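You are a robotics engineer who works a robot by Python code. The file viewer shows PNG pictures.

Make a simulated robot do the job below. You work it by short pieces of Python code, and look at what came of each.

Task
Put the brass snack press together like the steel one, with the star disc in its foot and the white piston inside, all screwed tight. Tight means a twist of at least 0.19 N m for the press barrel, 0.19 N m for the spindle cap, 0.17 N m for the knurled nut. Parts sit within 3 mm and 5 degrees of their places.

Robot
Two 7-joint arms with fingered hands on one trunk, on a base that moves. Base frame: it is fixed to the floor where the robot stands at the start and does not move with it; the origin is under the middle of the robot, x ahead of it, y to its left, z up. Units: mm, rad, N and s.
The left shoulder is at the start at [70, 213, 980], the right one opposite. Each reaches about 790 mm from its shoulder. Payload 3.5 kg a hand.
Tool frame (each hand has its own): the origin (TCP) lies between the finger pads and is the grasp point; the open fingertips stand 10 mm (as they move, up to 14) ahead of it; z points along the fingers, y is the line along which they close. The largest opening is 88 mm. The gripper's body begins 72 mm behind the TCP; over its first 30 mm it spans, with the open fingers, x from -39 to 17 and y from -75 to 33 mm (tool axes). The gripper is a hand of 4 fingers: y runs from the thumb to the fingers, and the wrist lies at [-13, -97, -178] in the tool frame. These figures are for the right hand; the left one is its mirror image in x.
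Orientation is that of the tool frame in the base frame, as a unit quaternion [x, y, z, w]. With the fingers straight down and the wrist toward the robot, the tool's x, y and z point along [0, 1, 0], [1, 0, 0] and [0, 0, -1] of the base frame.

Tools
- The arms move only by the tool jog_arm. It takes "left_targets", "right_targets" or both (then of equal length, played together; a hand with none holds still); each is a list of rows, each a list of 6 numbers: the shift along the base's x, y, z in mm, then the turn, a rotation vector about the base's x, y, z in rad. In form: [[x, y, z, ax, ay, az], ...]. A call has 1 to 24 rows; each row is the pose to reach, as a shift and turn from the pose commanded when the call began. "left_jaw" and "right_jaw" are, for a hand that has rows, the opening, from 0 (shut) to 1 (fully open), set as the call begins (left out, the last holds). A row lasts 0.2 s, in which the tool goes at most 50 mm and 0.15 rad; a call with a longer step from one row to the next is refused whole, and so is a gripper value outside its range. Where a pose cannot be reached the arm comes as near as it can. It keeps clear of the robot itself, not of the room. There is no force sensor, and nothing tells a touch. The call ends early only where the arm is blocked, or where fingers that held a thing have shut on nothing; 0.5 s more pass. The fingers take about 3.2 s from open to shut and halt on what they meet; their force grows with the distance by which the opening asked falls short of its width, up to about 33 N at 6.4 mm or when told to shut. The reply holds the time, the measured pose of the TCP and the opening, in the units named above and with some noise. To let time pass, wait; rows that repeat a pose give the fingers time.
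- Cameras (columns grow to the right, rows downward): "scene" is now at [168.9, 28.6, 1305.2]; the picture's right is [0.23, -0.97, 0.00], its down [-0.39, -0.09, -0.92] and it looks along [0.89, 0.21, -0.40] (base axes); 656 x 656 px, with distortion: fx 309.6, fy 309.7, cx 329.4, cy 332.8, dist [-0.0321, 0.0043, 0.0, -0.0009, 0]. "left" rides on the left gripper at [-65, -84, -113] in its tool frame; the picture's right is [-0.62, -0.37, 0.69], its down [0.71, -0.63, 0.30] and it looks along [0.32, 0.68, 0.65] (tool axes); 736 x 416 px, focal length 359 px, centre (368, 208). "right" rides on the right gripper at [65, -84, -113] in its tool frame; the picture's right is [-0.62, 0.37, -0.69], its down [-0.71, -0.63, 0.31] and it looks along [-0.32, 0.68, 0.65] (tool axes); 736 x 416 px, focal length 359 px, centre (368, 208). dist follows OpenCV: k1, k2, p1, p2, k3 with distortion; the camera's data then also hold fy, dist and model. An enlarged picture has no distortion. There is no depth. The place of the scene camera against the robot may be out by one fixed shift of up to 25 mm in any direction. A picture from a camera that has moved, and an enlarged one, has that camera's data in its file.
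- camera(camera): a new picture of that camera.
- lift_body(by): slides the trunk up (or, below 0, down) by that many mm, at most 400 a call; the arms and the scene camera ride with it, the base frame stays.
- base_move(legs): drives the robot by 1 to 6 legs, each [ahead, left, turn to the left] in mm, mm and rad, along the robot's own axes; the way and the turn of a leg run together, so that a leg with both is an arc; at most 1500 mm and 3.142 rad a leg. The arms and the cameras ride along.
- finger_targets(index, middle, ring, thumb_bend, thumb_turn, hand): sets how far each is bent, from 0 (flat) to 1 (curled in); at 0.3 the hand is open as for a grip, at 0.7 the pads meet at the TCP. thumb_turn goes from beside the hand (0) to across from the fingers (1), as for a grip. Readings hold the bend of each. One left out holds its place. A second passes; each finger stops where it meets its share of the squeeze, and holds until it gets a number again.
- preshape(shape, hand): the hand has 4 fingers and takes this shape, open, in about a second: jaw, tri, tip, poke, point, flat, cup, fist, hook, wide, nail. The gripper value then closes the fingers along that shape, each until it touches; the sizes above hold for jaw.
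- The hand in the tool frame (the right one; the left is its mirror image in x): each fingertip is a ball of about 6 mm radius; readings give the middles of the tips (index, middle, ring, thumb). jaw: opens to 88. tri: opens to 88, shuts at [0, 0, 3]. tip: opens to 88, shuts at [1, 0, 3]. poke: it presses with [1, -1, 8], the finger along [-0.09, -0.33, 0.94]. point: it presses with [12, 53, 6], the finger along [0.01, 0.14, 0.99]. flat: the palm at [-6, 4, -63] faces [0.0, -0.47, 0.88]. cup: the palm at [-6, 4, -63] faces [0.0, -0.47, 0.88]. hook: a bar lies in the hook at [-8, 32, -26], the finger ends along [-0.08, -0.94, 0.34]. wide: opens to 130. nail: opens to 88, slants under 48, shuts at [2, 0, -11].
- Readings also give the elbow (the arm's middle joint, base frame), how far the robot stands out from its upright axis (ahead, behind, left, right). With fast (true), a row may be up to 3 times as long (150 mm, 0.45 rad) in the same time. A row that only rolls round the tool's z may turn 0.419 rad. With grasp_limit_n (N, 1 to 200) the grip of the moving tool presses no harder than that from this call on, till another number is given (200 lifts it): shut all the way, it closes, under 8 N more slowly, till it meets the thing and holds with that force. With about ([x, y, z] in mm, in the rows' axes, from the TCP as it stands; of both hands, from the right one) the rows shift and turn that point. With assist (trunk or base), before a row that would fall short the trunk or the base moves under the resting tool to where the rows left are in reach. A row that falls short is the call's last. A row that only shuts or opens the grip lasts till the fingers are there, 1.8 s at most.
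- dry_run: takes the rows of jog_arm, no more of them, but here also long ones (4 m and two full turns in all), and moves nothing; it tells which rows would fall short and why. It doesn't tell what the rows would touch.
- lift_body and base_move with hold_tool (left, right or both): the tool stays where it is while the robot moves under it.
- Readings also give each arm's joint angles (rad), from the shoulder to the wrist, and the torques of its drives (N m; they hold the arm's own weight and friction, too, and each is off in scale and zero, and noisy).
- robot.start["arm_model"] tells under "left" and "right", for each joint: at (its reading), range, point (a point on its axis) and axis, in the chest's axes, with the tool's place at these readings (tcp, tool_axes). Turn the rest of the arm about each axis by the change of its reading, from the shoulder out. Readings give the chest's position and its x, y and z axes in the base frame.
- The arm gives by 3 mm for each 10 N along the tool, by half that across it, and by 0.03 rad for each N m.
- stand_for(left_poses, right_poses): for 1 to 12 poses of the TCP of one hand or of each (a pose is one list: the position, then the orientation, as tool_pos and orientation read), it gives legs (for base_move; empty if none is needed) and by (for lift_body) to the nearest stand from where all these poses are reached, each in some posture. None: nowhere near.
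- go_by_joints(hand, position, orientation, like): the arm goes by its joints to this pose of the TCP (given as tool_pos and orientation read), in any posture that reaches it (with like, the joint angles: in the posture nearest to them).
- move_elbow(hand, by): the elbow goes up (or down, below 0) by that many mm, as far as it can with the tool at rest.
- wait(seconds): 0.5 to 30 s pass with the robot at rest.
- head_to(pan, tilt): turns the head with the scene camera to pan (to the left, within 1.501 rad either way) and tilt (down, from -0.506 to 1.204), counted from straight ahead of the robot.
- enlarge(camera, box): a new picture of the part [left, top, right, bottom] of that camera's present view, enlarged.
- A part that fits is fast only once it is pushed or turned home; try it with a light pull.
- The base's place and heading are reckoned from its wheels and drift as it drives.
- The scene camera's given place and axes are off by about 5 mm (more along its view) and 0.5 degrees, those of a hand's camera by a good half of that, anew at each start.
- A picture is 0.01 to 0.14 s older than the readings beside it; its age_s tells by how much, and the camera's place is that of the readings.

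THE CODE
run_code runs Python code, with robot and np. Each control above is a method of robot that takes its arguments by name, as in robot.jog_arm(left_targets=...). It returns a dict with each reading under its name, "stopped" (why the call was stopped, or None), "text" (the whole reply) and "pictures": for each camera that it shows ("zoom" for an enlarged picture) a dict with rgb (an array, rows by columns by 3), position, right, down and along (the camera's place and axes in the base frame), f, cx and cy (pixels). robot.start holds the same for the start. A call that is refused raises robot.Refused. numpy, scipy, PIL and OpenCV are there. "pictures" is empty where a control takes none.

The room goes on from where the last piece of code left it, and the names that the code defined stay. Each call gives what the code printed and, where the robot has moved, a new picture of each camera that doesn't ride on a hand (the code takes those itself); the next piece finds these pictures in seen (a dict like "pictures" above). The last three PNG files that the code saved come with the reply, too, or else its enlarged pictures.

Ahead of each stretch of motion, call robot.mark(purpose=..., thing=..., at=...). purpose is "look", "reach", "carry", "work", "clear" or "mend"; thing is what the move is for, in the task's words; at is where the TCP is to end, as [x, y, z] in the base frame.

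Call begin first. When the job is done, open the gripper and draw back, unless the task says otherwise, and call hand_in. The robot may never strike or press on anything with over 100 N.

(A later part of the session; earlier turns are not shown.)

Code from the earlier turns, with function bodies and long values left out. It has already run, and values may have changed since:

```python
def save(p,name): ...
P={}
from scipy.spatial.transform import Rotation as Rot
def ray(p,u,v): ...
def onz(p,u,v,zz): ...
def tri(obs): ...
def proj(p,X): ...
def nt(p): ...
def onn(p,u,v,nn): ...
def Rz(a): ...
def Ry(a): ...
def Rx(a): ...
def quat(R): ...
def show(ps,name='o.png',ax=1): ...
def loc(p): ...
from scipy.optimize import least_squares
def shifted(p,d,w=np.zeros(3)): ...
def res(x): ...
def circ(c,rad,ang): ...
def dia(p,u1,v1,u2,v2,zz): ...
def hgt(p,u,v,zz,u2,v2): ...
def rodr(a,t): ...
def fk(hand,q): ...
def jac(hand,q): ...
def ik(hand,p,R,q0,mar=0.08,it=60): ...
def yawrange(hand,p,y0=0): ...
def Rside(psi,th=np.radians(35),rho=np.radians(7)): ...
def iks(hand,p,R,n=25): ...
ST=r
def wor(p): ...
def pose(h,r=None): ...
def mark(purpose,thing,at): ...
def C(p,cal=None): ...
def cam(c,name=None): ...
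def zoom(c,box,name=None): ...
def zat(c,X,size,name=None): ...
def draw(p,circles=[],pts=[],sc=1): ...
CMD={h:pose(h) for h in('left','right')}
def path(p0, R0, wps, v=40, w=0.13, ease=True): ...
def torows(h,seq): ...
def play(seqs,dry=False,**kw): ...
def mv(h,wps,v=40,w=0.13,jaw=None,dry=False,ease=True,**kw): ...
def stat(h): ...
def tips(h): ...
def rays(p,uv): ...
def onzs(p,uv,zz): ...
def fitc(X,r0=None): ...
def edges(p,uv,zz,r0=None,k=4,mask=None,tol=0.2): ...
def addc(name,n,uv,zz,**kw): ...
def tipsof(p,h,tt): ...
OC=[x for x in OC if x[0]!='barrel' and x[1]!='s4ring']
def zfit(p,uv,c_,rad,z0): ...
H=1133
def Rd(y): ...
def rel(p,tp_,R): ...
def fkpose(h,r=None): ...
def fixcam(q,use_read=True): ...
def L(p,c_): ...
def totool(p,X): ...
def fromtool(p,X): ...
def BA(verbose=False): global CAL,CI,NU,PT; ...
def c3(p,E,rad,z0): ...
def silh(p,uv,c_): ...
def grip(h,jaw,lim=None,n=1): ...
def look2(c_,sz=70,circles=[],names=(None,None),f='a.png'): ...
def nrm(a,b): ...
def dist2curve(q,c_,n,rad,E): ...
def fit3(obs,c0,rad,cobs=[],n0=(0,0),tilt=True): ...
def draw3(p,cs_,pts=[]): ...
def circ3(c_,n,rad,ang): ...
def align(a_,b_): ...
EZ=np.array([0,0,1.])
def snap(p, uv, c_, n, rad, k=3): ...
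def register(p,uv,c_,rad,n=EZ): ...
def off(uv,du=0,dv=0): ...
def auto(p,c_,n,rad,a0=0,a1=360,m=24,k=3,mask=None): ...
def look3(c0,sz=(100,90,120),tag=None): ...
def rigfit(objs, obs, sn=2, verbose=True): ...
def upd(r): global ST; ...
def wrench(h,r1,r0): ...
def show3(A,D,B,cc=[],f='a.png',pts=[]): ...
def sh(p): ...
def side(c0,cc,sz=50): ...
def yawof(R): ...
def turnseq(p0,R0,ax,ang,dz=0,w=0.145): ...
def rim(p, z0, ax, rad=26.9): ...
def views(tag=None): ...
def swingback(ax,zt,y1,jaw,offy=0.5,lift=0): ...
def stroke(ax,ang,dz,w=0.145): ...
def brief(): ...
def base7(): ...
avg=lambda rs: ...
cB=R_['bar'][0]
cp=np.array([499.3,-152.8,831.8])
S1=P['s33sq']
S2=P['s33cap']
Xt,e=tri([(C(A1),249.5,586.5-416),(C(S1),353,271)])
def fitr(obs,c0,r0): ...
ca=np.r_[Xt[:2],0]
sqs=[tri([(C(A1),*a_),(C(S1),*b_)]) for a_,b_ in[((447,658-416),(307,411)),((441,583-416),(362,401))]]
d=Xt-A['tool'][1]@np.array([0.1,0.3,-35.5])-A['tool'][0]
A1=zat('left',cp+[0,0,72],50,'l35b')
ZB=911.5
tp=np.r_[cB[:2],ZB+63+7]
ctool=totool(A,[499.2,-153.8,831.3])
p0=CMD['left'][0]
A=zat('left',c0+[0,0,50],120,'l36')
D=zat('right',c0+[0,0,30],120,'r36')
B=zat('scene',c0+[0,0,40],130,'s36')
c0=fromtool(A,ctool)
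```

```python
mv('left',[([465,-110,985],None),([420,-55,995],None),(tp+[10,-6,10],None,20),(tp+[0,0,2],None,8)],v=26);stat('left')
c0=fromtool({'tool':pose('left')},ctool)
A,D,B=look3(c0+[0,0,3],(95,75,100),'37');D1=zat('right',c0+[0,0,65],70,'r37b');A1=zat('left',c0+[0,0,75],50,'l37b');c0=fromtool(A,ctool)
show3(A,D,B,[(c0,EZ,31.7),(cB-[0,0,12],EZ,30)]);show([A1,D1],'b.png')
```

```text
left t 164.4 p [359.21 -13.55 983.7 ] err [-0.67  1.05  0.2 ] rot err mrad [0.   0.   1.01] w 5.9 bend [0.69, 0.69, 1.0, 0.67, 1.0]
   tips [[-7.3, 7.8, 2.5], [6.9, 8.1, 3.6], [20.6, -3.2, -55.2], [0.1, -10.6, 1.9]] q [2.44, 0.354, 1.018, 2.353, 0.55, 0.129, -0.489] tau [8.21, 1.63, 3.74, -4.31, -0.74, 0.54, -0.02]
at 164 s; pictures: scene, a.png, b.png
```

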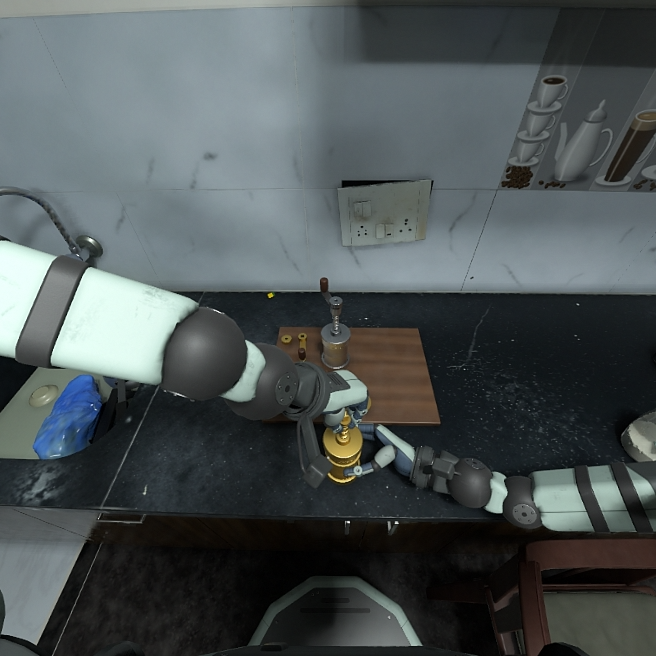

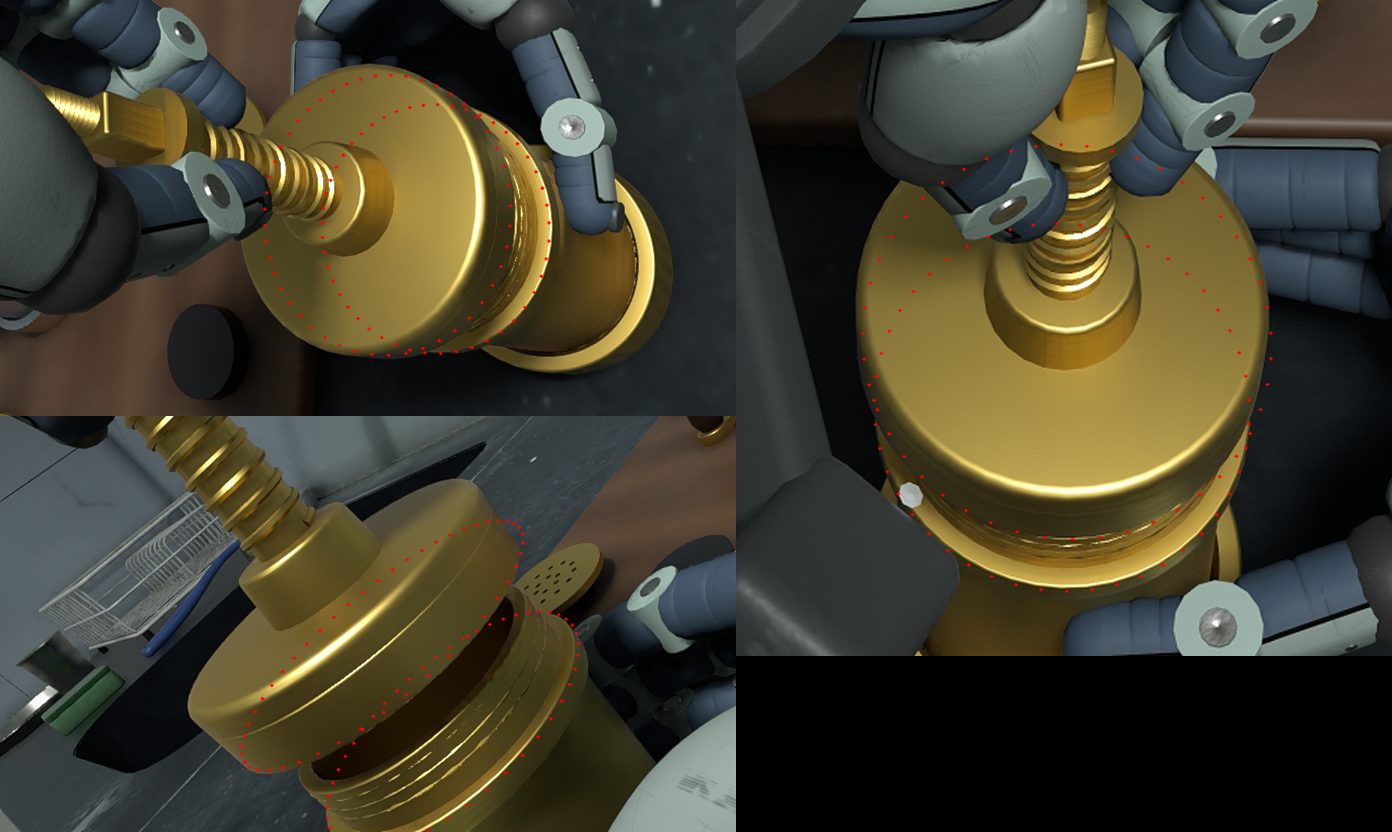

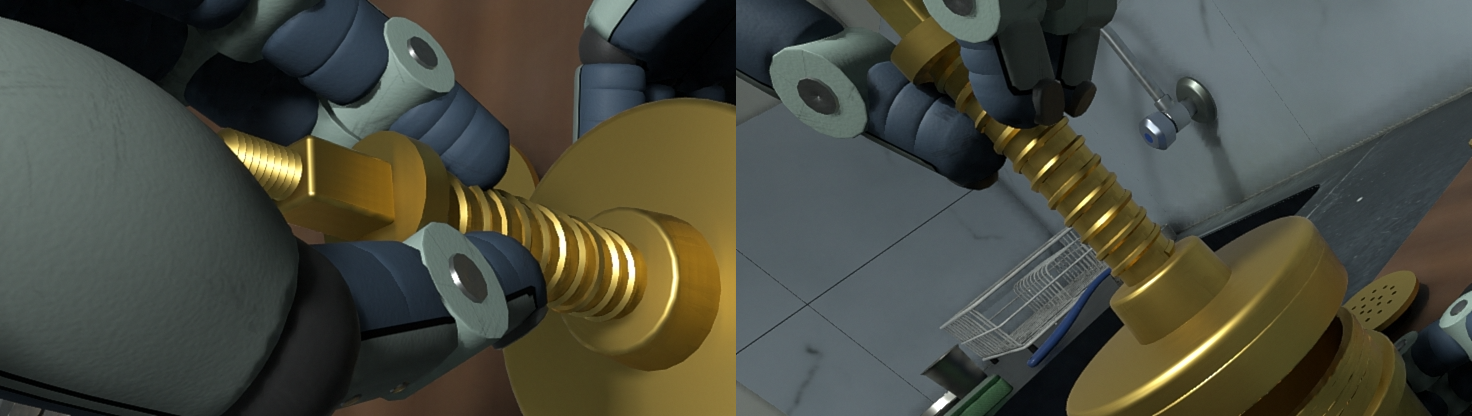

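```python
R_=rigfit({'bar':(cB,EZ,[1,1,.5,.002,.002]),'cap':(c0,EZ,[5,5,5,.1,.1])},[
('c','bar',0,24.05,P['s29'],OC[-2][2][::8]),
('c','bar',0,24.05,P['r29'],OC[-1][2][::8]),
('c','bar',-11.3,29.8,A,[(495,120),(530,155),(551,215),(540,275),(505,325),(460,349)]),
('c','bar',-11.3,29.8,B,off([(950,548),(1000,577),(1065,588),(1140,571),(1200,524),(1238,460)],736)),
('c','cap',0,31.6,D,off([(250,768),(300,766),(370,727),(440,668),(495,608),(520,555)],0,416)),
('c','cap',0,31.6,B,off([(940,495),(1000,528),(1065,539),(1140,525),(1205,480)],736)),
('c','cap',0,31.6,A,[(500,150),(515,210),(505,275),(475,322),(420,354)]),
('c','cap',12.2,31.3,A,[(265,130),(305,83),(365,64),(420,77),(246,260),(280,325),(340,353)]),
('c','cap',12.2,31.3,D,off([(190,695),(215,648),(245,615),(375,512),(420,488),(460,478)],0,416)),
('c','cap',12.2,31.3,B,off([(905,170),(870,228),(856,300),(1225,180),(1258,240),(1269,305)],736)),
('c','cap',75.3,9,A1,[(358,143),(385,130),(412,142),(427,180),(420,215)]),
('c','cap',75.3,9,B,off([(1125,57),(1142,95),(1128,135),(1085,154),(1050,142)],736)),
('c','cap',75.3,9,D1,off([(891,58),(900,42),(920,24)],736)),
('s','cap',0,9,D1,off([(897,68),(912,83)],736)),
])
cT,nB=R_['cap'];print('bottom',cT-R_['bar'][0],'grip',cT+60*nB-R_['bar'][0],totool(A,cT+60*nB-R_['shift']['left']))
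```

```text
c bar 0 scene 0.16; c bar 0 right 0.25; c bar -11.3 left 0.18; c bar -11.3 scene 0.26; c cap 0 right 0.23; c cap 0 scene 0.18; c cap 0 left 0.18; c cap 12.2 left 0.32; c cap 12.2 right 0.44; c cap 12.2 scene 0.63; c cap 75.3 left 0.28; c cap 75.3 scene 0.13; c cap 75.3 right 1.47; s cap 0 right 0.19; 
cam shifts [ 0.56  0.21  0.64 -0.16  0.51  0.77 -0.01 -0.11 -0.87]
bar [359.55 -14.79 912.07] tilt mrad [0.75 3.34] +- [0.4  0.35 0.48 2.13 4.47]
cap [360.53 -13.91 921.88] tilt mrad [  1.14 -16.08] +- [0.4  0.36 0.49 1.94 2.37]
bottom [0.98 0.88 9.81] grip [ 1.05 -0.08 69.8 ] [-0.29  1.13  2.94]
at 164 s; pictures: none, as the robot has not moved
```

```python
cB=R_['bar'][0];SH=R_['shift'];FRZ={'right':shifted(D,SH['right']),'scene':shifted(B,SH['scene'])};free0=ST
p0=CMD['left'][0];Rc=align(nrm(0.0,-.017),EZ)@CMD['left'][1]
mv('left',[(p0+[-1.05,0.1,-5],Rc,3),(p0+[-1.05,0.1,-15],None,2.6)],ease=False);stat('left');print(wrench('left',ST,free0))
c0=cB+[0,0,-4]
A,D,B=look3(c0+[0,0,10],(95,75,100),'38')
show3(A,D,B,[(c0,EZ,31.6),(c0+[0,0,75.3],EZ,9)])
```

```text
left t 165.9 p [360.25 -14.91 971.5 ] err [ 1.42 -0.4   3.  ] rot err mrad [ 1.02 -0.91 -0.62] w 5.8 bend [0.7, 0.69, 1.0, 0.67, 1.0]
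   tips [[-7.3, 7.8, 2.5], [6.9, 8.1, 3.6], [20.6, -3.2, -55.2], [-0.2, -10.0, 3.2]] q [2.4, 0.353, 0.997, 2.365, 0.529, 0.188, -0.508] tau [8.35, 1.25, 3.44, -3.62, -0.61, 0.48, -0.04]
[-1.05  0.52 -0.74 -0.   -0.18  0.08]
at 166 s; pictures: scene, a.png
```

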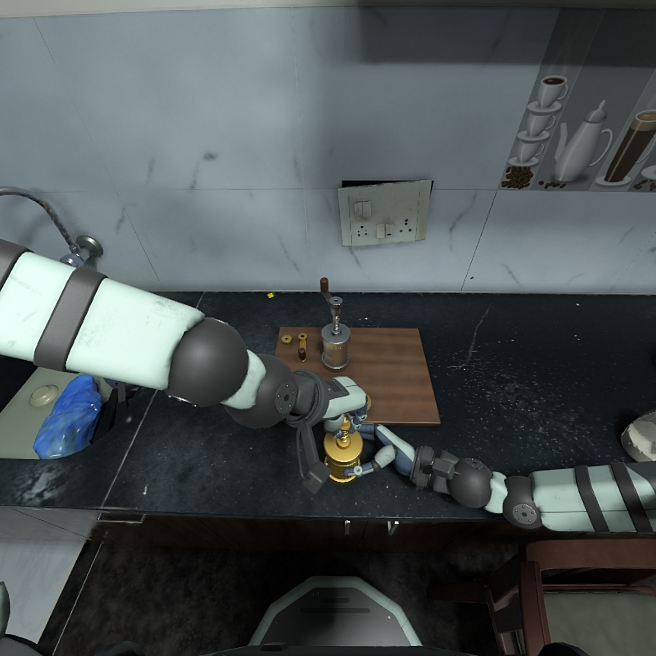

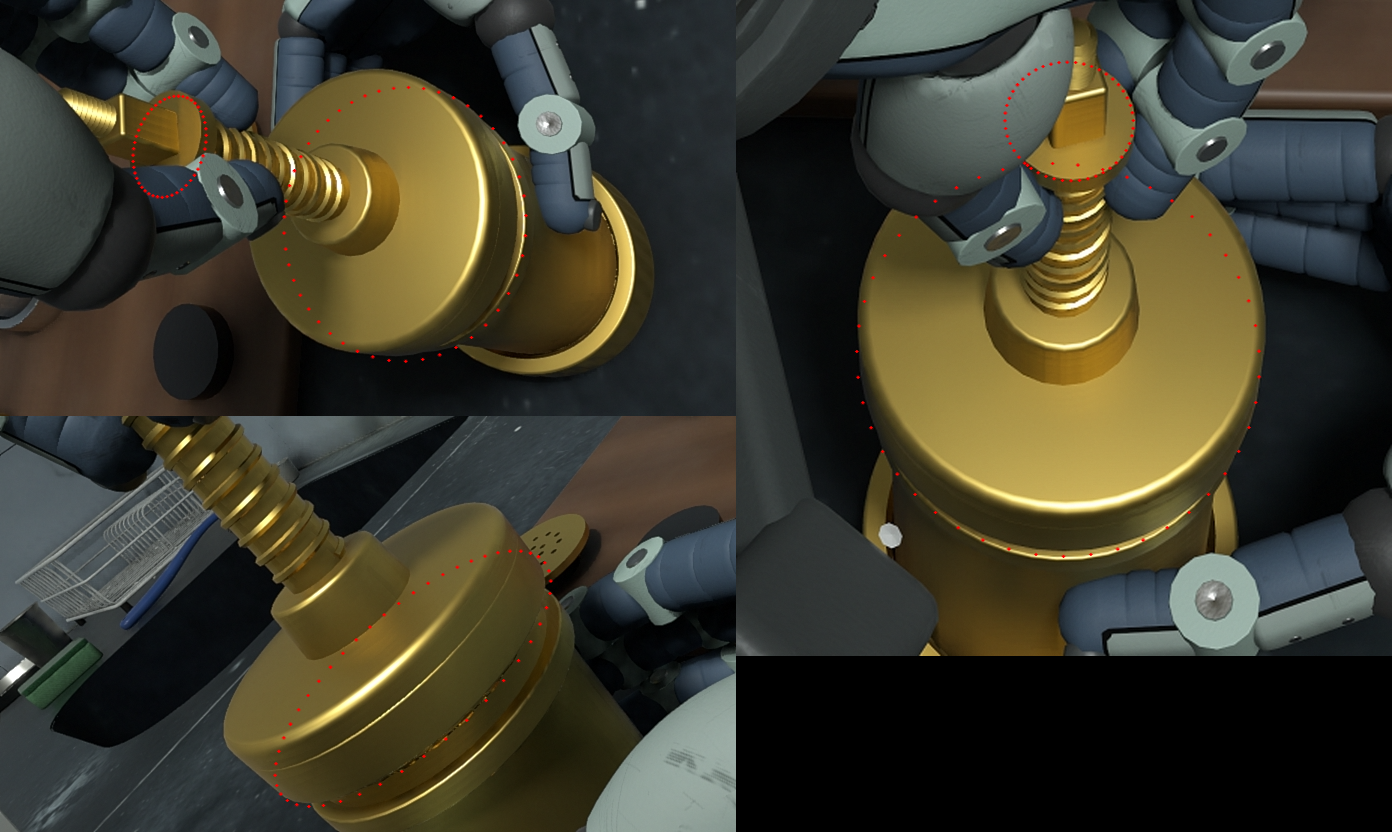

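```python
AX=np.array([359.4,-15.1])
def capviews():
    return [zoom('right',[150,110,400,310]),zoom('left',[270,180,410,280])]
def capz(p,z0):
    q=sh(p);E=np.vstack([auto(q,np.r_[cB[:2],z0+12.2],EZ,31.3,a0,a1,6,k=8) for a0,a1 in((0,25),(95,125))]);return zfit(q,E,cB,31.3,z0+12.2)-12.2
def brief():
    p,R=pose('left');print('t',ST['time'],'yaw',round(yawof(CMD['left'][1]),2),'err',p-CMD['left'][0],Rot.from_matrix(R@CMD['left'][1].T).as_rotvec()*1e3,'w',ST['left_grip_width'],'tips',[ST['left_fingertips'][i] for i in(0,1,3)],'tauL',ST['left_joint torques'][3:],'tauR',ST['right_joint torques'][3:])
mark("work","spindle cap",CMD['left'][0])
VV=[capviews()];zs=[capz(VV[-1][0],908.5)]
stroke(AX,-2.2,-0.8);brief();VV.append(capviews());zs.append(capz(VV[-1][0],zs[-1]-.5));print(np.array(zs))
show([np.concatenate([v['rgb'] for v in V],1) for V in VV[-2:]],'a.png',0)
```

```text
t 169.8 yaw -3.1 err [0.53 0.12 2.2 ] [2.54 0.49 1.86] w 4.5 tips [[-8.0, 9.1, 3.9], [7.7, 4.9, 2.1], [1.7, -9.6, 1.1]] tauL [-2.85, 0.0, -0.57, 0.09] tauR [3.4, -1.26, -0.22, 0.08]
[909.38 909.12]
at 170 s; pictures: scene, a.png
```

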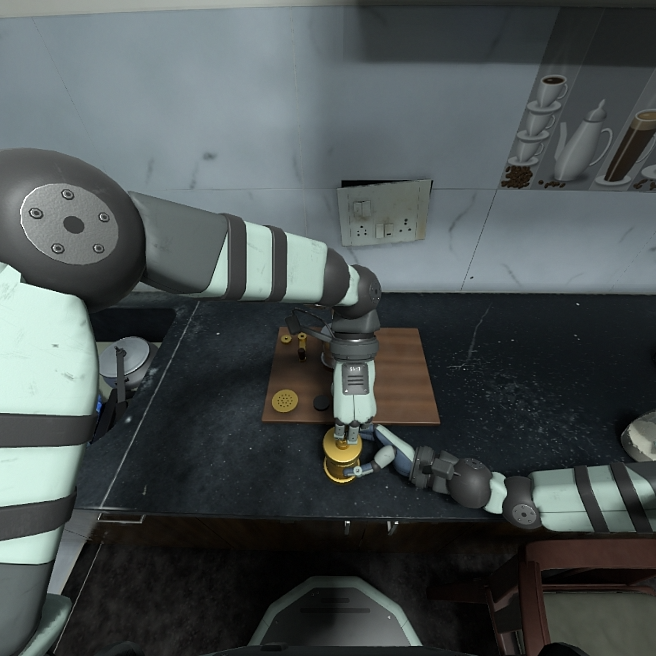

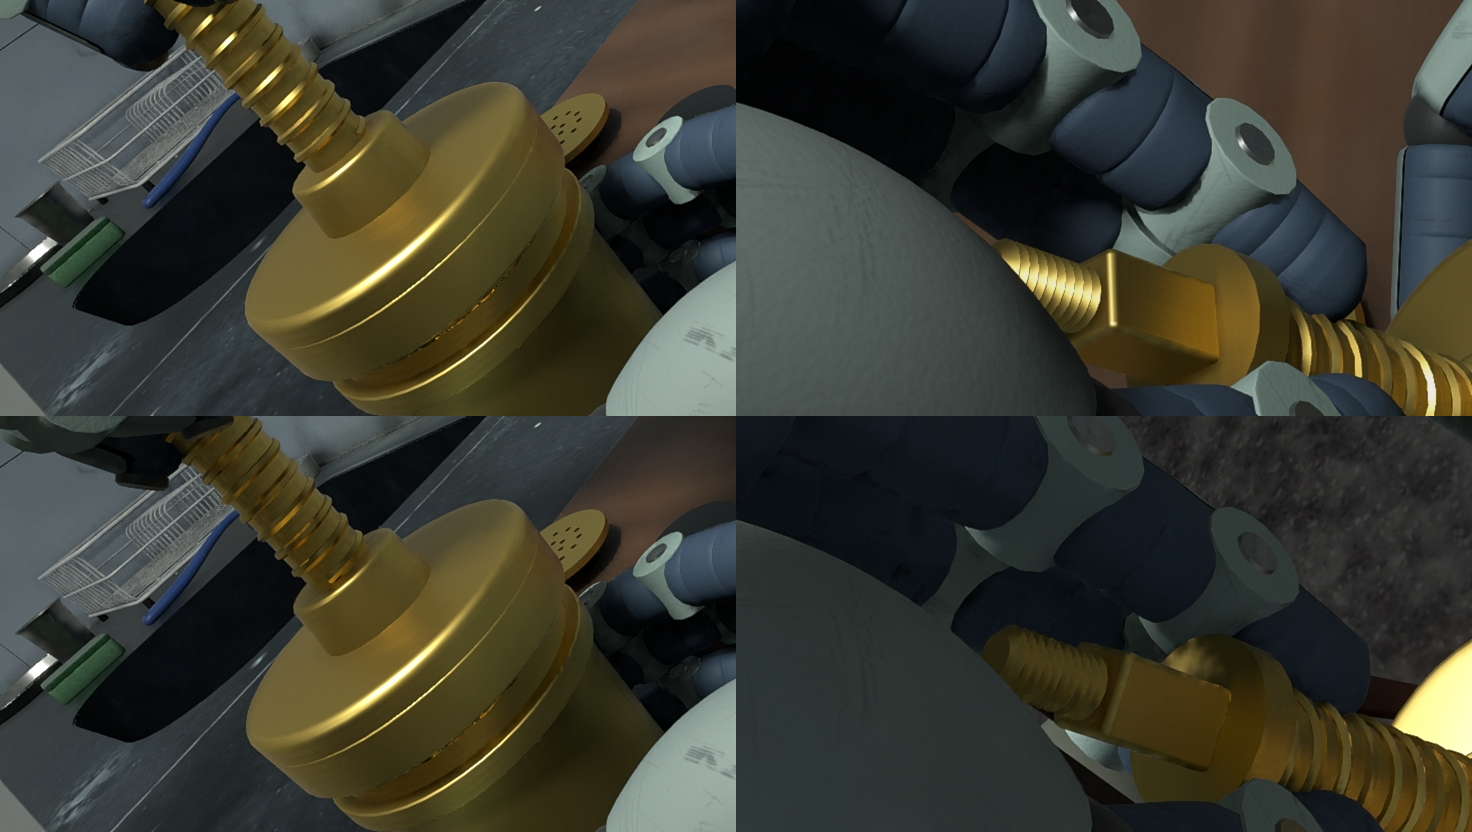

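```python
AL=np.radians(26)
def Rk(y,al=AL):return Rd(y)@Ry(-al)
print(Rk(0).T@EZ)
# curled ring finger, from an earlier side picture
for uv_ in[(322,510-416),(378,505-416)]:
    o_,d=ray(C(P['r12']),*uv_);ot=totool(P['l12'],o_);dt_=P['l12']['tool'][1].T@d;print('ring knuckle',ot+dt_*(16-ot[0])/dt_[0])
ys=list(np.arange(-2.7,0.61,0.3))+list(np.arange(0.2,-2.81,-0.3))
play({'left':[(np.r_[AX,960],Rk(-2.5,0.2))]+[(np.r_[AX,913],Rk(y)) for y in ys]},dry=True);print(np.round(ys,1))
q=np.array(ST['left_joint angles'])
for y in np.arange(-2.6,0.7,0.4):
    q,ok=ik('left',np.r_[AX,913-H],Rk(y),q,it=150);print(round(y,1),ok,q,fk('left',q)[2][[3,5]].ravel()+[0,0,H]*2)
```

```text
[-0.44  0.   -0.9 ]
ring knuckle [ 16.    -0.92 -33.52]
ring knuckle [ 16.    19.4  -31.03]
left hand would fall short: row 12, 13, 14, 15 (row 12: the arm would meet the robot's body; short by 0.0 mm and 2.601 rad; another posture of the arm reaches the last pose; with assist the robot looks for a place from which the rows are in reach)
left fingertips at the last pose, as now bent (base frame): [[811.0, 542.0, 913.0], [825.0, 536.0, 908.0], [859.0, 520.0, 953.0], [829.0, 551.0, 911.0]]
[-2.7 -2.4 -2.1 -1.8 -1.5 -1.2 -0.9 -0.6 -0.3 -0.   0.3  0.6  0.2 -0.1 -0.4 -0.7 -1.  -1.3 -1.6 -1.9 -2.2 -2.5 -2.8]
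-2.6 True [ 2.04 -0.21  0.69  1.34  0.32 -1.4  -2.05] [ 331.91  133.12 1242.    488.41  -41.74 1067.35]
-2.2 True [ 1.96  0.05  0.88  1.47  0.45 -1.16 -1.81] [ 347.68  205.02 1230.05  488.59   10.6  1067.58]
-1.8 True [ 1.89  0.31  1.05  1.67  0.5  -0.85 -1.53] [ 346.09  277.8  1210.31  468.34   59.01 1067.44]
-1.4 True [ 1.83  0.52  1.15  1.89  0.5  -0.49 -1.24] [ 330.34  335.5  1192.48  430.94   95.71 1067.43]
-1.0 True [ 1.81  0.65  1.19  2.12  0.5  -0.09 -0.92] [ 313.31  369.87 1183.08  382.18  114.64 1067.35]
-0.6 True [ 1.82  0.67  1.2   2.31  0.57  0.33 -0.53] [ 310.33  373.5  1185.96  329.83  113.28 1067.33]
-0.2 True [1.5  0.52 1.66 2.43 1.3  0.7  0.17] [ 337.72  332.5  1117.35  282.44   91.5  1067.27]
0.2 False [2.02 0.01 1.2  2.43 1.39 0.63 1.26] [ 337.59  186.29 1252.97  251.37   48.68 1066.71]
0.6 False [ 2.23 -0.32  1.16  2.36  1.39  0.29  1.83] [ 288.44   93.27 1291.69  230.42    4.83 1068.36]
at 170 s; pictures: scene
```

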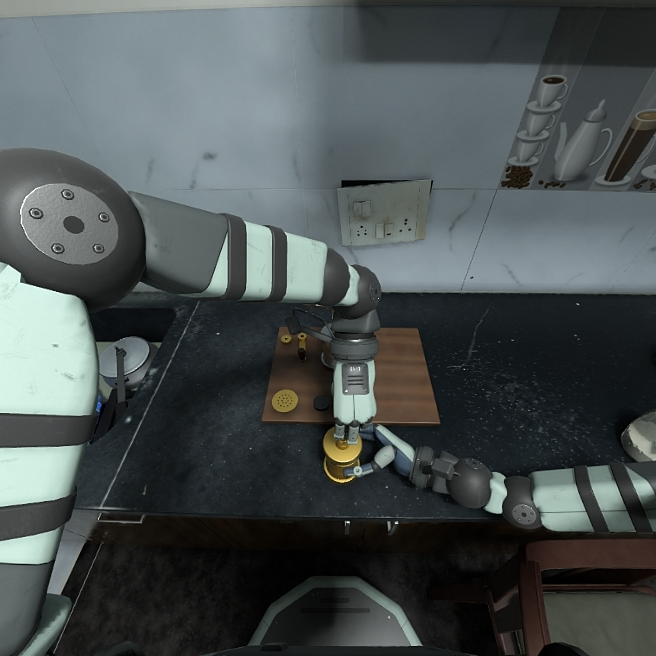

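```python
GT=np.array([0,0.3,2.8])
def gpose(ax,zg,y,al=AL):
    R=Rk(y,al);return (np.r_[ax[:2],zg]-R@GT,R)
p0,R0=CMD['left']
mark("reach","spindle cap",gpose(AX,915.5,-0.15)[0])
seq=[(p0+[0,0,1],R0)]*3+path(p0+[0,0,1],R0,[gpose(AX,967,-2.7,0.03),gpose(AX,967,-2.0,0.2),gpose(AX,960,-1.1,AL),gpose(AX,934,-0.15)],w=0.145)
play({'left':seq},dry=True);print(len(seq))
play({'left':seq},left_jaw=72/88);brief()
c0=np.r_[cB[:2],909.1]
A,D,B=look3(c0+[0,0,50],(130,130,170),'39')
show3(A,D,B,[(c0,EZ,31.6),(c0+[0,0,75.3],EZ,9),(c0+[0,0,75.3+18.5],EZ,9),(c0+[0,0,70.5+18.5],EZ,9)],pts=list(fromtool(A,ST['left_fingertips'])))
```

```text
every row is in reach
left fingertips at the last pose, as now bent (base frame): [[834.0, 540.0, 936.0], [824.0, 552.0, 931.0], [802.0, 582.0, 977.0], [814.0, 541.0, 934.0]]
25
t 176.6 yaw -0.15 err [ 0.39 -0.48 -1.02] [2.47 0.03 0.92] w 72.5 tips [[-7.3, 42.1, 3.6], [7.2, 41.7, 3.1], [0.1, -43.6, 2.5]] tauL [-1.4, -0.29, 0.42, -0.03] tauR [3.82, -1.27, -0.35, 0.13]
at 177 s; pictures: scene, a.png
```

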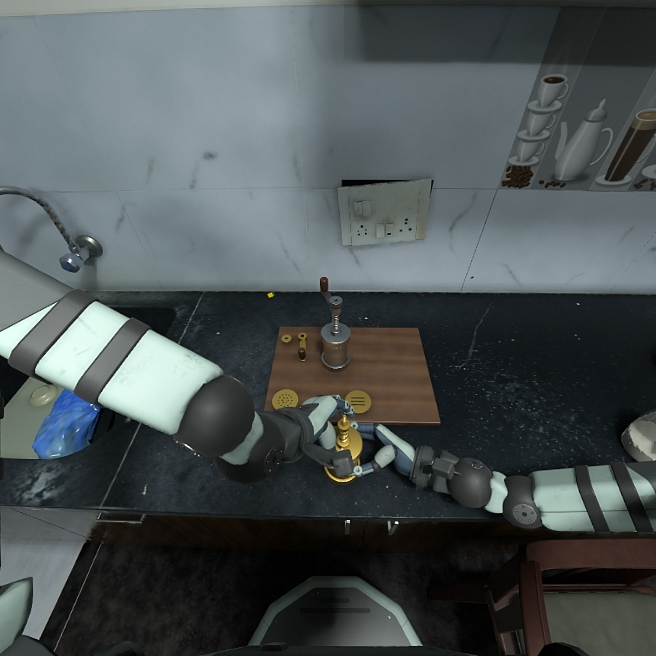

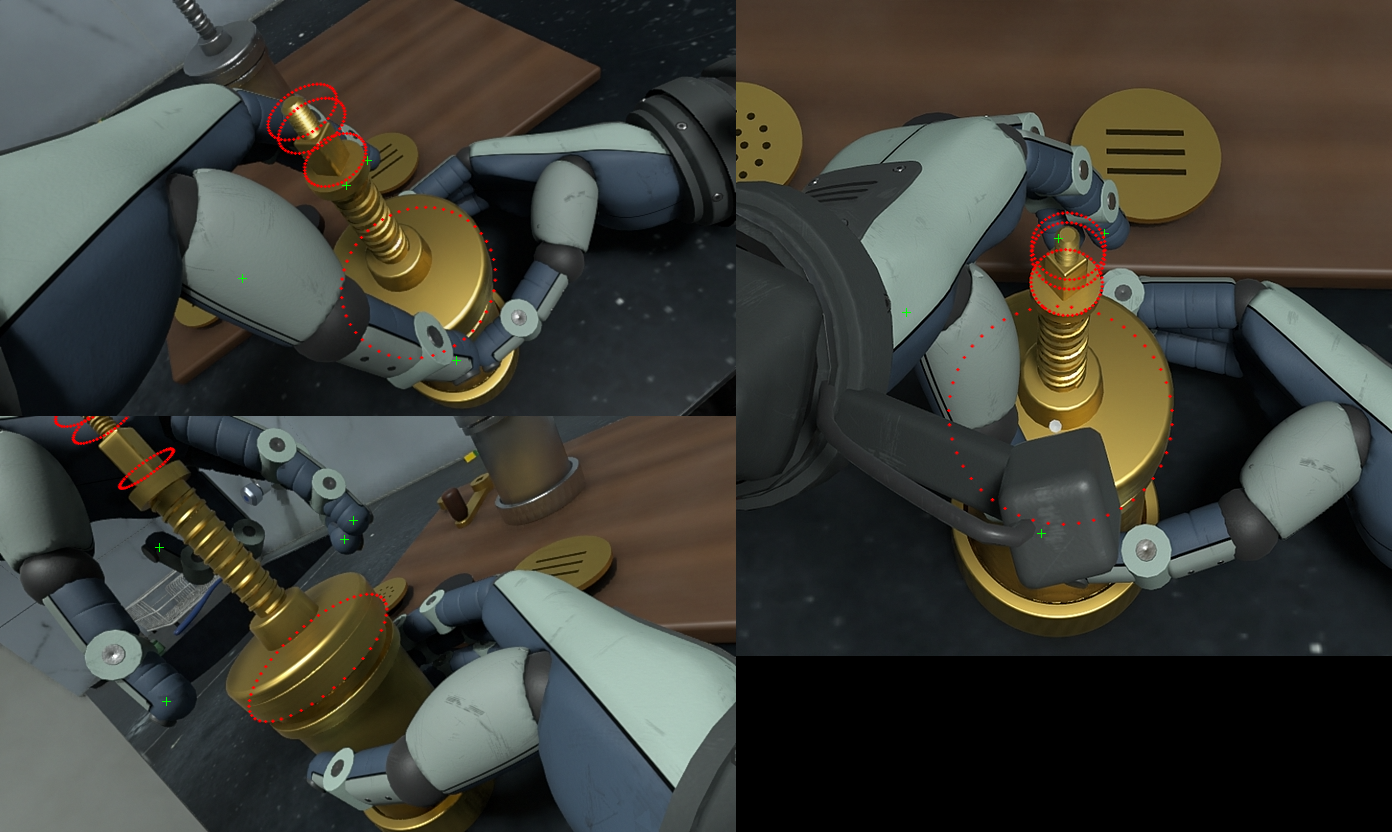

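```python
mv('left',[gpose(AX,915.8,-0.15)],v=7,jaw=69/88);brief()
mark("work","spindle cap",CMD['left'][0])
play({'left':[CMD['left']],'right':[CMD['right']]},left_jaw=55/88,right_jaw=45/88,grasp_limit_n=14);brief();stat('right')
def capviews():
    return [zoom('right',[150,110,400,310]),zat('left',np.r_[AX,985],55)]
VV=[capviews()];zs=[capz(VV[-1][0],909)]
stroke(AX,-2.6,-1.5);brief();VV.append(capviews());zs.append(capz(VV[-1][0],zs[-1]-.8));print(np.array(zs))
show([np.concatenate([v['rgb'] for v in V],1) for V in VV[-2:]],'a.png',0)
show([cam('right'),cam('left')],'b.png')
```

```text
t 177.8 yaw -0.15 err [ 0.48 -1.47  0.28] [2.47 0.03 0.92] w 70.1 tips [[-6.9, 40.3, 4.2], [7.4, 39.4, 2.6], [-0.2, -41.6, 2.4]] tauL [-0.83, -0.31, 0.48, -0.01] tauR [3.68, -1.3, -0.16, 0.11]
t 179.9 yaw -0.15 err [ 0.61 -1.44  0.48] [2.47 0.03 0.92] w 58.2 tips [[-6.3, 34.0, 4.4], [7.1, 35.1, 2.1], [-1.0, -35.1, 3.3]] tauL [-2.27, -0.03, 0.75, -0.05] tauR [3.65, -1.09, -0.29, 0.09]
right t 179.9 p [360.81 -16.09 876.8 ] err [-1.78 -0.36  1.3 ] rot err mrad [-0.88 -1.84 -5.76] w 46.9 bend [0.49, 0.47, 0.47, 0.5, 1.0]
   tips [[4.1, 30.0, 2.5], [-8.7, 31.4, 3.8], [-22.8, 31.9, 0.3], [-0.4, -30.9, 1.9]] q [1.206, 0.956, 0.937, 2.117, -0.557, -0.066, -0.667] tau [8.47, 1.16, 2.96, 3.65, -1.09, -0.29, 0.09]
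t 184.1 yaw -2.75 err [-0.07  0.37 -0.52] [ 5.67 -1.41  0.92] w 58.2 tips [[-7.6, 34.5, 4.5], [6.6, 34.8, 2.9], [0.4, -34.9, 2.7]] tauL [-5.34, -0.66, 0.21, -0.17] tauR [3.63, -0.69, -0.45, 0.16]
[908.89 907.99]
at 184 s; pictures: scene, a.png, b.png
```

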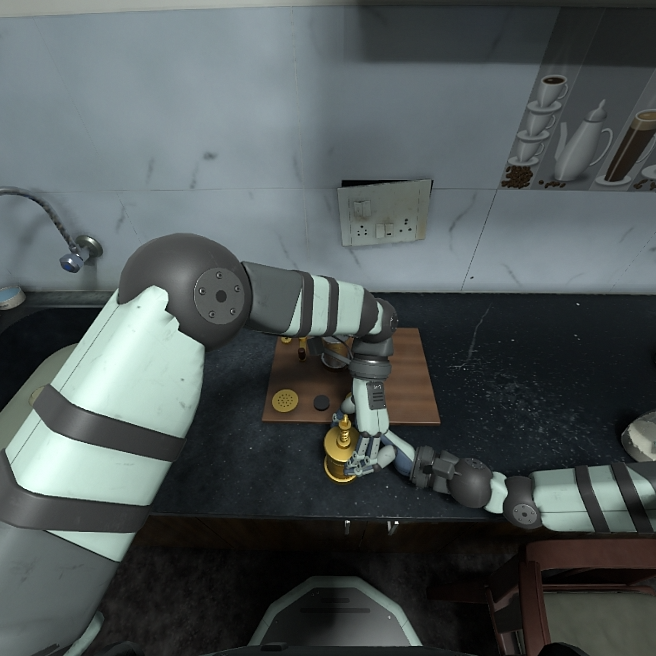

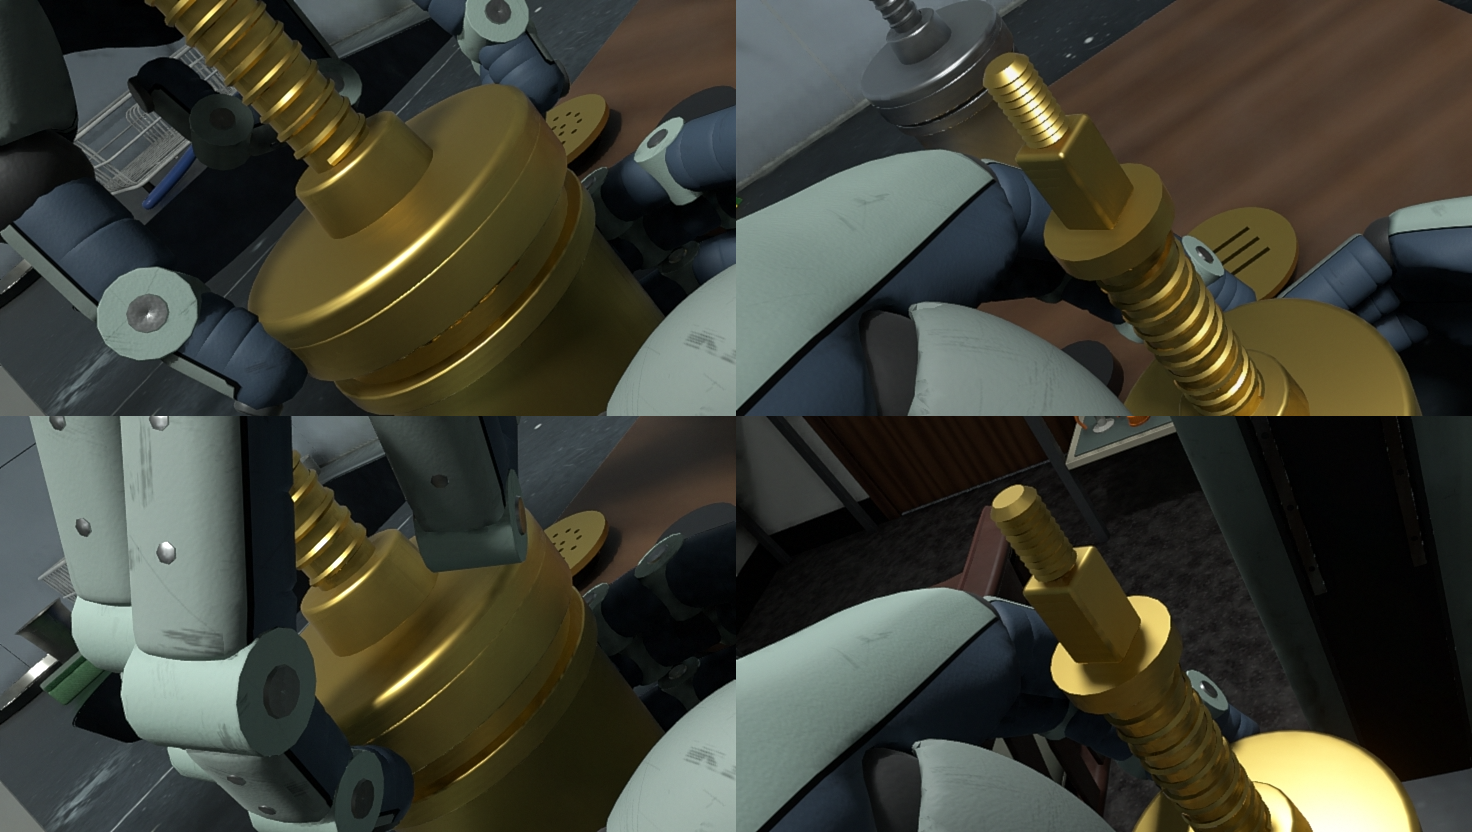

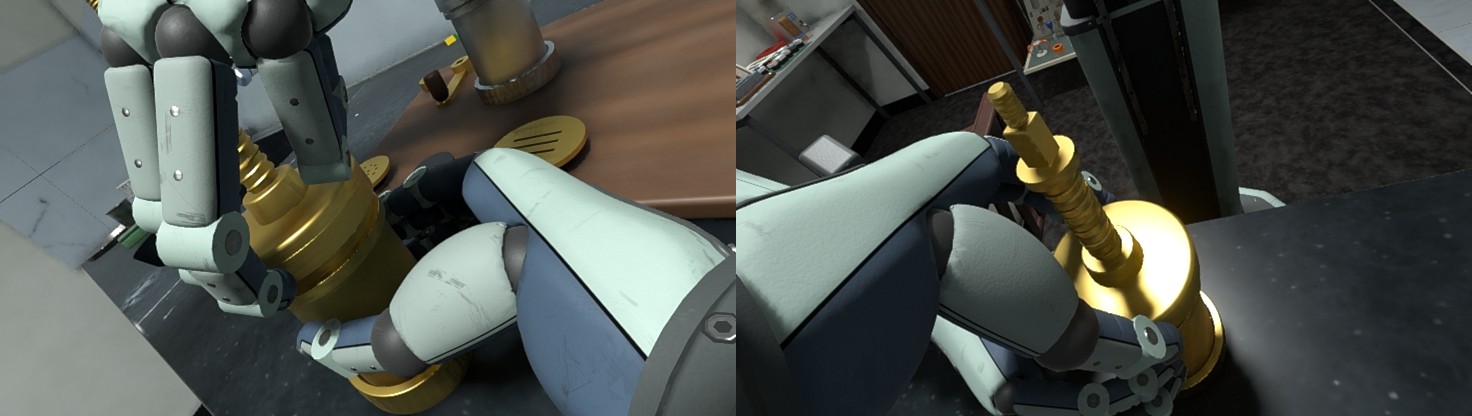

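```python
def capback(zg,y1=-0.15):
    p0,R0=CMD['left'];y0=yawof(R0);p1,R1=gpose(AX,zg,y0)
    seq=[((p0+p1)/2,R1),(p1,R1)]+turnseq(p1,R1,AX,y1-y0,0,0.148)
    play({'left':seq},left_jaw=69/88)
tot=3.3;T7=[]
for k in range(2):
    capback(zs[-1]+6.8);rfree=ST
    grip('left',55/88,14);brief();VV.append(capviews());zs.append(capz(VV[-1][0],zs[-1]))
    stop=False
    for j in range(2 if k else 1):
        ang=1.3 if k else 2.6
        stroke(AX,-ang,-ang*0.5);brief();tot+=ang;VV.append(capviews())
        if ST['left_joint torques'][6]<-0.3: stop=True;break
    zs.append(zs[-1]-1.0);print(tot,np.array(zs))
    if stop:break
show([np.concatenate([v['rgb'] for v in V],1) for V in VV[-3:]],'a.png',0)
```

```text
t 191.1 yaw -0.15 err [ 0.9  -0.79 -0.01] [ 1.21  0.61 -4.85] w 57.0 tips [[-7.2, 33.3, 3.6], [7.6, 34.4, 3.2], [-0.3, -34.7, 3.3]] tauL [-1.6, -0.31, 0.84, 0.01] tauR [4.0, -1.0, -0.45, 0.16]
t 195.4 yaw -2.75 err [-0.53  1.14  1.49] [-1.61  1.86 -4.23] w 57.6 tips [[-7.2, 33.3, 3.6], [7.0, 33.4, 3.8], [-1.2, -34.8, 3.1]] tauL [-5.41, -0.58, 0.07, -0.14] tauR [4.18, -0.73, -0.53, 0.13]
5.9 [908.89 907.99 908.13 907.13]
t 202.1 yaw -0.15 err [-1.44 -0.39  0.25] [-0.12  0.99  0.79] w 57.6 tips [[-8.0, 36.0, 4.3], [7.9, 34.8, 2.8], [0.3, -33.2, 2.9]] tauL [-1.89, -0.27, 0.86, -0.02] tauR [3.89, -1.03, -0.48, 0.14]
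t 204.5 yaw -1.45 err [-0.49  0.43 -0.7 ] [-1.39  2.43  1.98] w 57.3 tips [[-6.9, 34.0, 3.9], [8.0, 33.9, 2.8], [-0.5, -34.7, 3.2]] tauL [-2.66, -1.07, 0.36, -0.13] tauR [4.36, -0.95, -0.65, 0.08]
t 207.0 yaw -2.75 err [ 0.92  0.82 -0.75] [-0.84 -0.44  6.23] w 56.6 tips [[-8.1, 35.1, 3.7], [6.8, 35.3, 3.7], [-1.0, -35.3, 2.3]] tauL [-5.73, -0.71, 0.11, -0.21] tauR [4.27, -0.78, -0.53, 0.1]
8.5 [908.89 907.99 908.13 907.13 907.31 906.31]
at 207 s; pictures: scene, a.png
```

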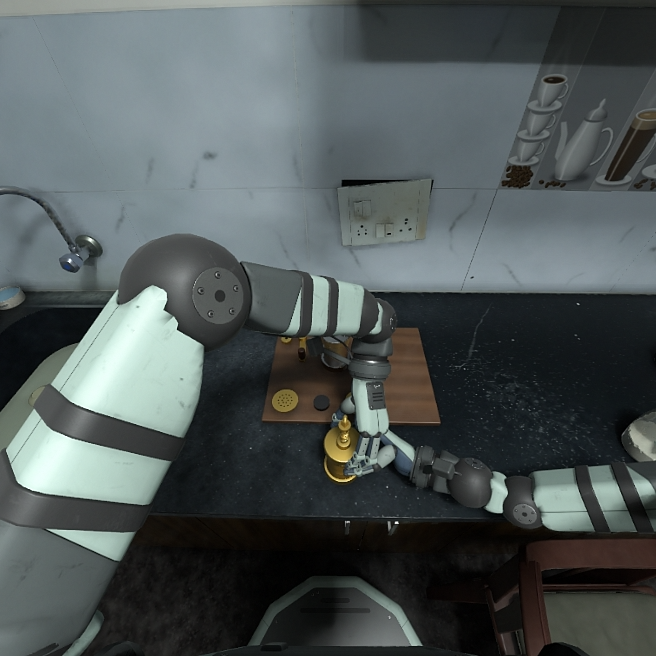

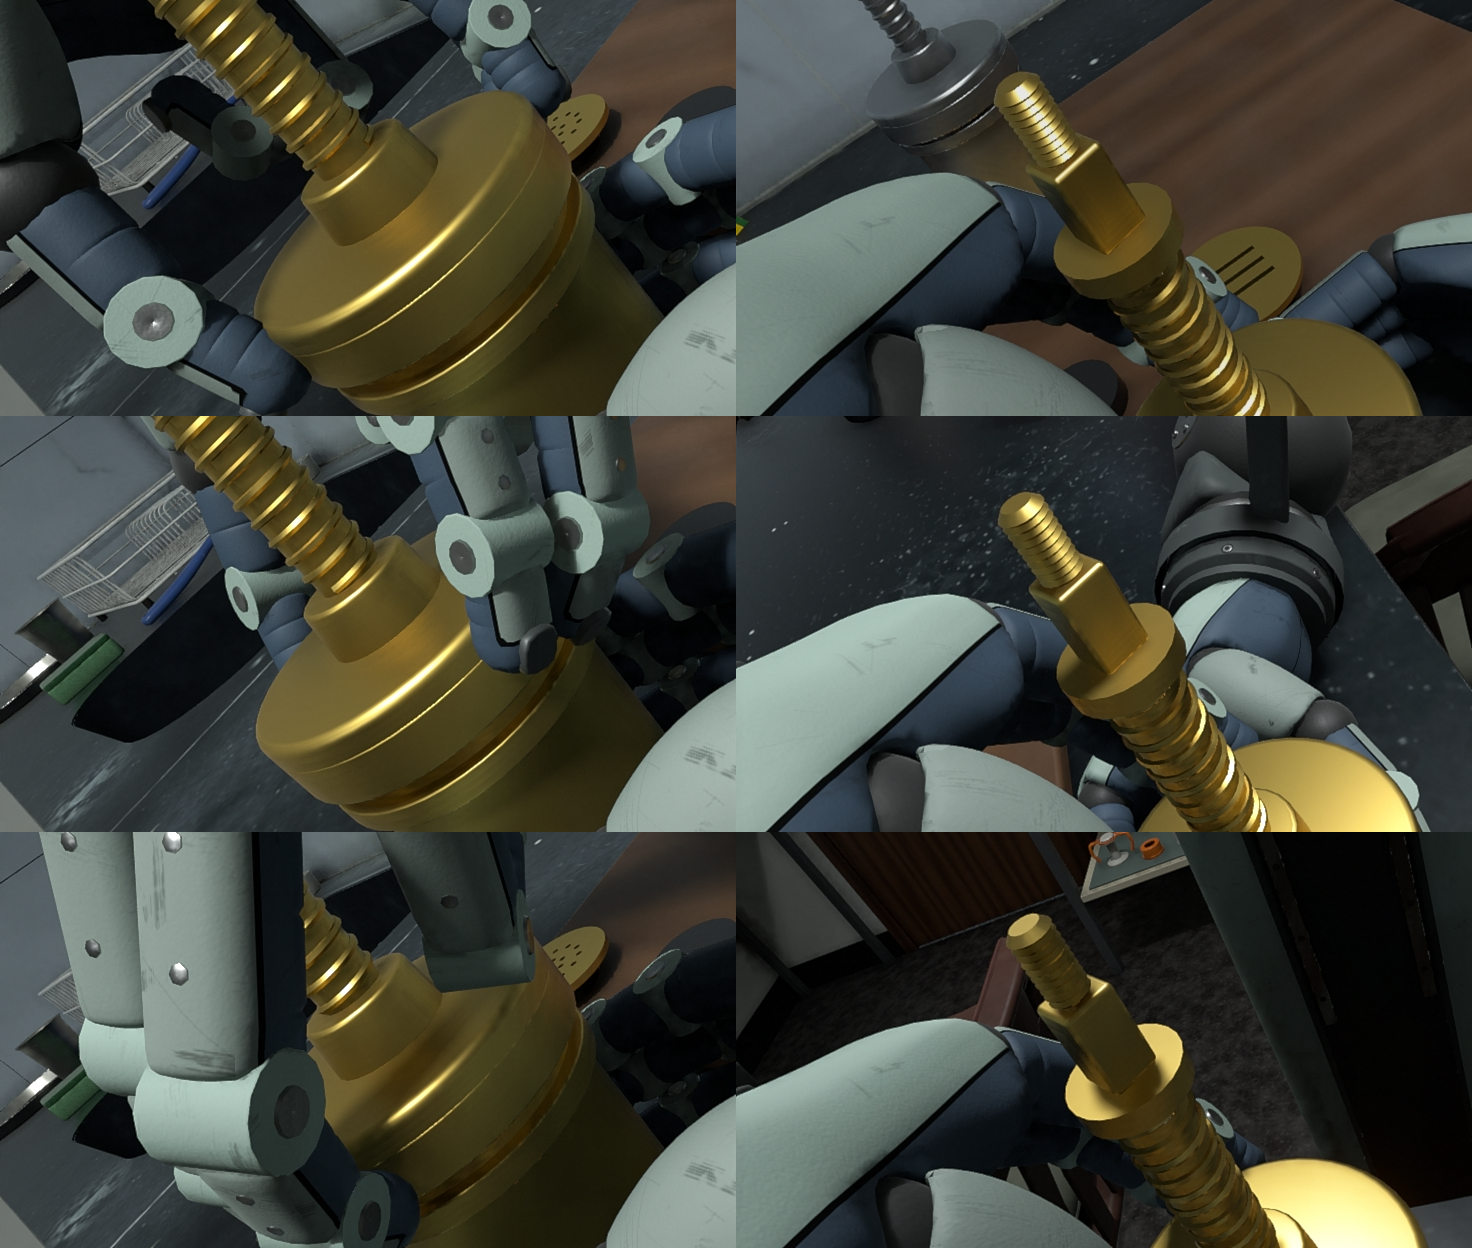

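```python
def b7():return np.interp(-yawof(CMD['left'][1]),[.15,1.45,2.75],[-.02,-.13,-.17])
for k in range(3):
    capback(zs[-1]+6.8);rfree=ST
    grip('left',55/88,14);brief();VV.append(capviews());zs[-1]=capz(VV[-1][0],zs[-1])
    stop=False
    for j in range(3):
        ang=2.6/3
        stroke(AX,-ang,-ang*0.5);brief();tot+=ang;VV.append(capviews())
        if ST['left_joint torques'][6]-b7()<-0.11 or ST['left_fingertips'][3][0]<-2.3: stop=True;break
    zs.append(zs[-1]-0.3*(j+1));print(tot,np.array(zs))
    if stop:break
show([np.concatenate([v['rgb'] for v in V],1) for V in VV[-3:]],'a.png',0)
```

```text
t 213.8 yaw -0.15 err [ 0.9  -1.74  0.37] [-3.03 -2.    3.29] w 57.1 tips [[-7.1, 34.1, 2.9], [8.2, 33.3, 2.9], [0.2, -34.5, 2.5]] tauL [-1.76, -0.15, 0.67, 0.02] tauR [4.33, -1.18, -0.48, 0.11]
t 215.7 yaw -1.02 err [-0.68 -0.43  2.1 ] [-3.05 -0.3  -2.13] w 56.2 tips [[-8.1, 33.5, 2.6], [6.5, 33.8, 2.9], [-1.0, -35.8, 1.6]] tauL [-2.33, -1.31, 0.38, -0.09] tauR [4.07, -0.8, -0.77, 0.16]
t 217.6 yaw -1.88 err [-1.03  0.43  0.04] [1.93 5.51 1.68] w 56.6 tips [[-8.1, 33.5, 2.6], [6.5, 33.8, 2.9], [-1.0, -35.8, 1.6]] tauL [-3.55, -0.91, 0.23, -0.13] tauR [4.42, -0.71, -0.73, 0.07]
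t 219.5 yaw -2.75 err [-0.    0.1   0.47] [-0.04  5.34  6.77] w 54.9 tips [[-8.0, 34.9, 3.8], [6.8, 35.3, 3.0], [-0.5, -35.3, 1.6]] tauL [-5.28, -0.6, 0.23, -0.16] tauR [4.28, -0.65, -0.66, 0.14]
11.100000000000001 [908.89 907.99 908.13 907.13 907.31 906.74 905.84]
t 227.0 yaw -0.15 err [-0.36 -2.25 -0.45] [-5.83 -1.64  0.47] w 55.6 tips [[-8.5, 33.8, 2.2], [6.7, 35.6, 3.4], [-0.3, -35.3, 2.0]] tauL [-0.91, -0.26, 0.52, 0.05] tauR [4.32, -1.56, -0.65, 0.18]
t 228.9 yaw -1.02 err [-0.26  0.25  1.08] [2.65 0.59 5.78] w 56.0 tips [[-8.5, 33.8, 2.2], [8.3, 35.0, 2.4], [-1.5, -35.2, 2.0]] tauL [-0.99, -1.11, 0.39, 0.02] tauR [4.54, -1.28, -0.9, 0.21]
t 230.8 yaw -1.88 err [-0.87 -0.26  0.41] [-2.08  2.58  0.07] w 56.4 tips [[-8.5, 33.8, 2.2], [6.7, 33.5, 4.2], [-1.2, -36.2, 2.1]] tauL [-2.69, -1.26, 0.38, -0.16] tauR [4.3, -0.68, -0.73, 0.16]
t 232.7 yaw -2.75 err [-1.04 -0.43  0.15] [6.71 3.39 5.76] w 54.4 tips [[-8.5, 33.8, 2.2], [7.3, 33.4, 2.6], [0.4, -35.4, 2.4]] tauL [-5.01, -0.81, -0.13, -0.11] tauR [4.17, -0.66, -0.36, 0.14]
13.700000000000003 [908.89 907.99 908.13 907.13 907.31 906.74 906.02 905.12]
t 239.5 yaw -0.15 err [-1.13 -0.83  0.16] [-2.16  4.34 -1.03] w 56.0 tips [[-7.2, 34.0, 2.4], [8.0, 34.5, 3.7], [-0.9, -35.1, 2.9]] tauL [-1.06, -0.29, 0.65, 0.05] tauR [3.86, -1.24, -0.36, 0.15]
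t 242.1 yaw -1.02 err [-0.64  0.02 -0.6 ] [2.21 4.48 3.65] w 56.8 tips [[-8.0, 32.7, 3.2], [8.2, 34.4, 2.7], [-0.2, -36.0, 3.0]] tauL [-1.33, -1.44, 0.3, 0.01] tauR [3.95, -1.07, -0.55, 0.19]
t 244.0 yaw -1.88 err [ 0.44 -0.25  0.83] [ 0.08 -2.72  9.4 ] w 56.8 tips [[-6.3, 34.1, 3.2], [8.2, 34.4, 2.7], [-3.6, -34.6, 3.1]] tauL [-0.98, -1.0, -0.58, -0.14] tauR [4.7, -0.84, -0.97, 0.14]
15.433333333333337 [908.89 907.99 908.13 907.13 907.31 906.74 906.02 904.84 904.24]
at 244 s; pictures: scene, a.png
```

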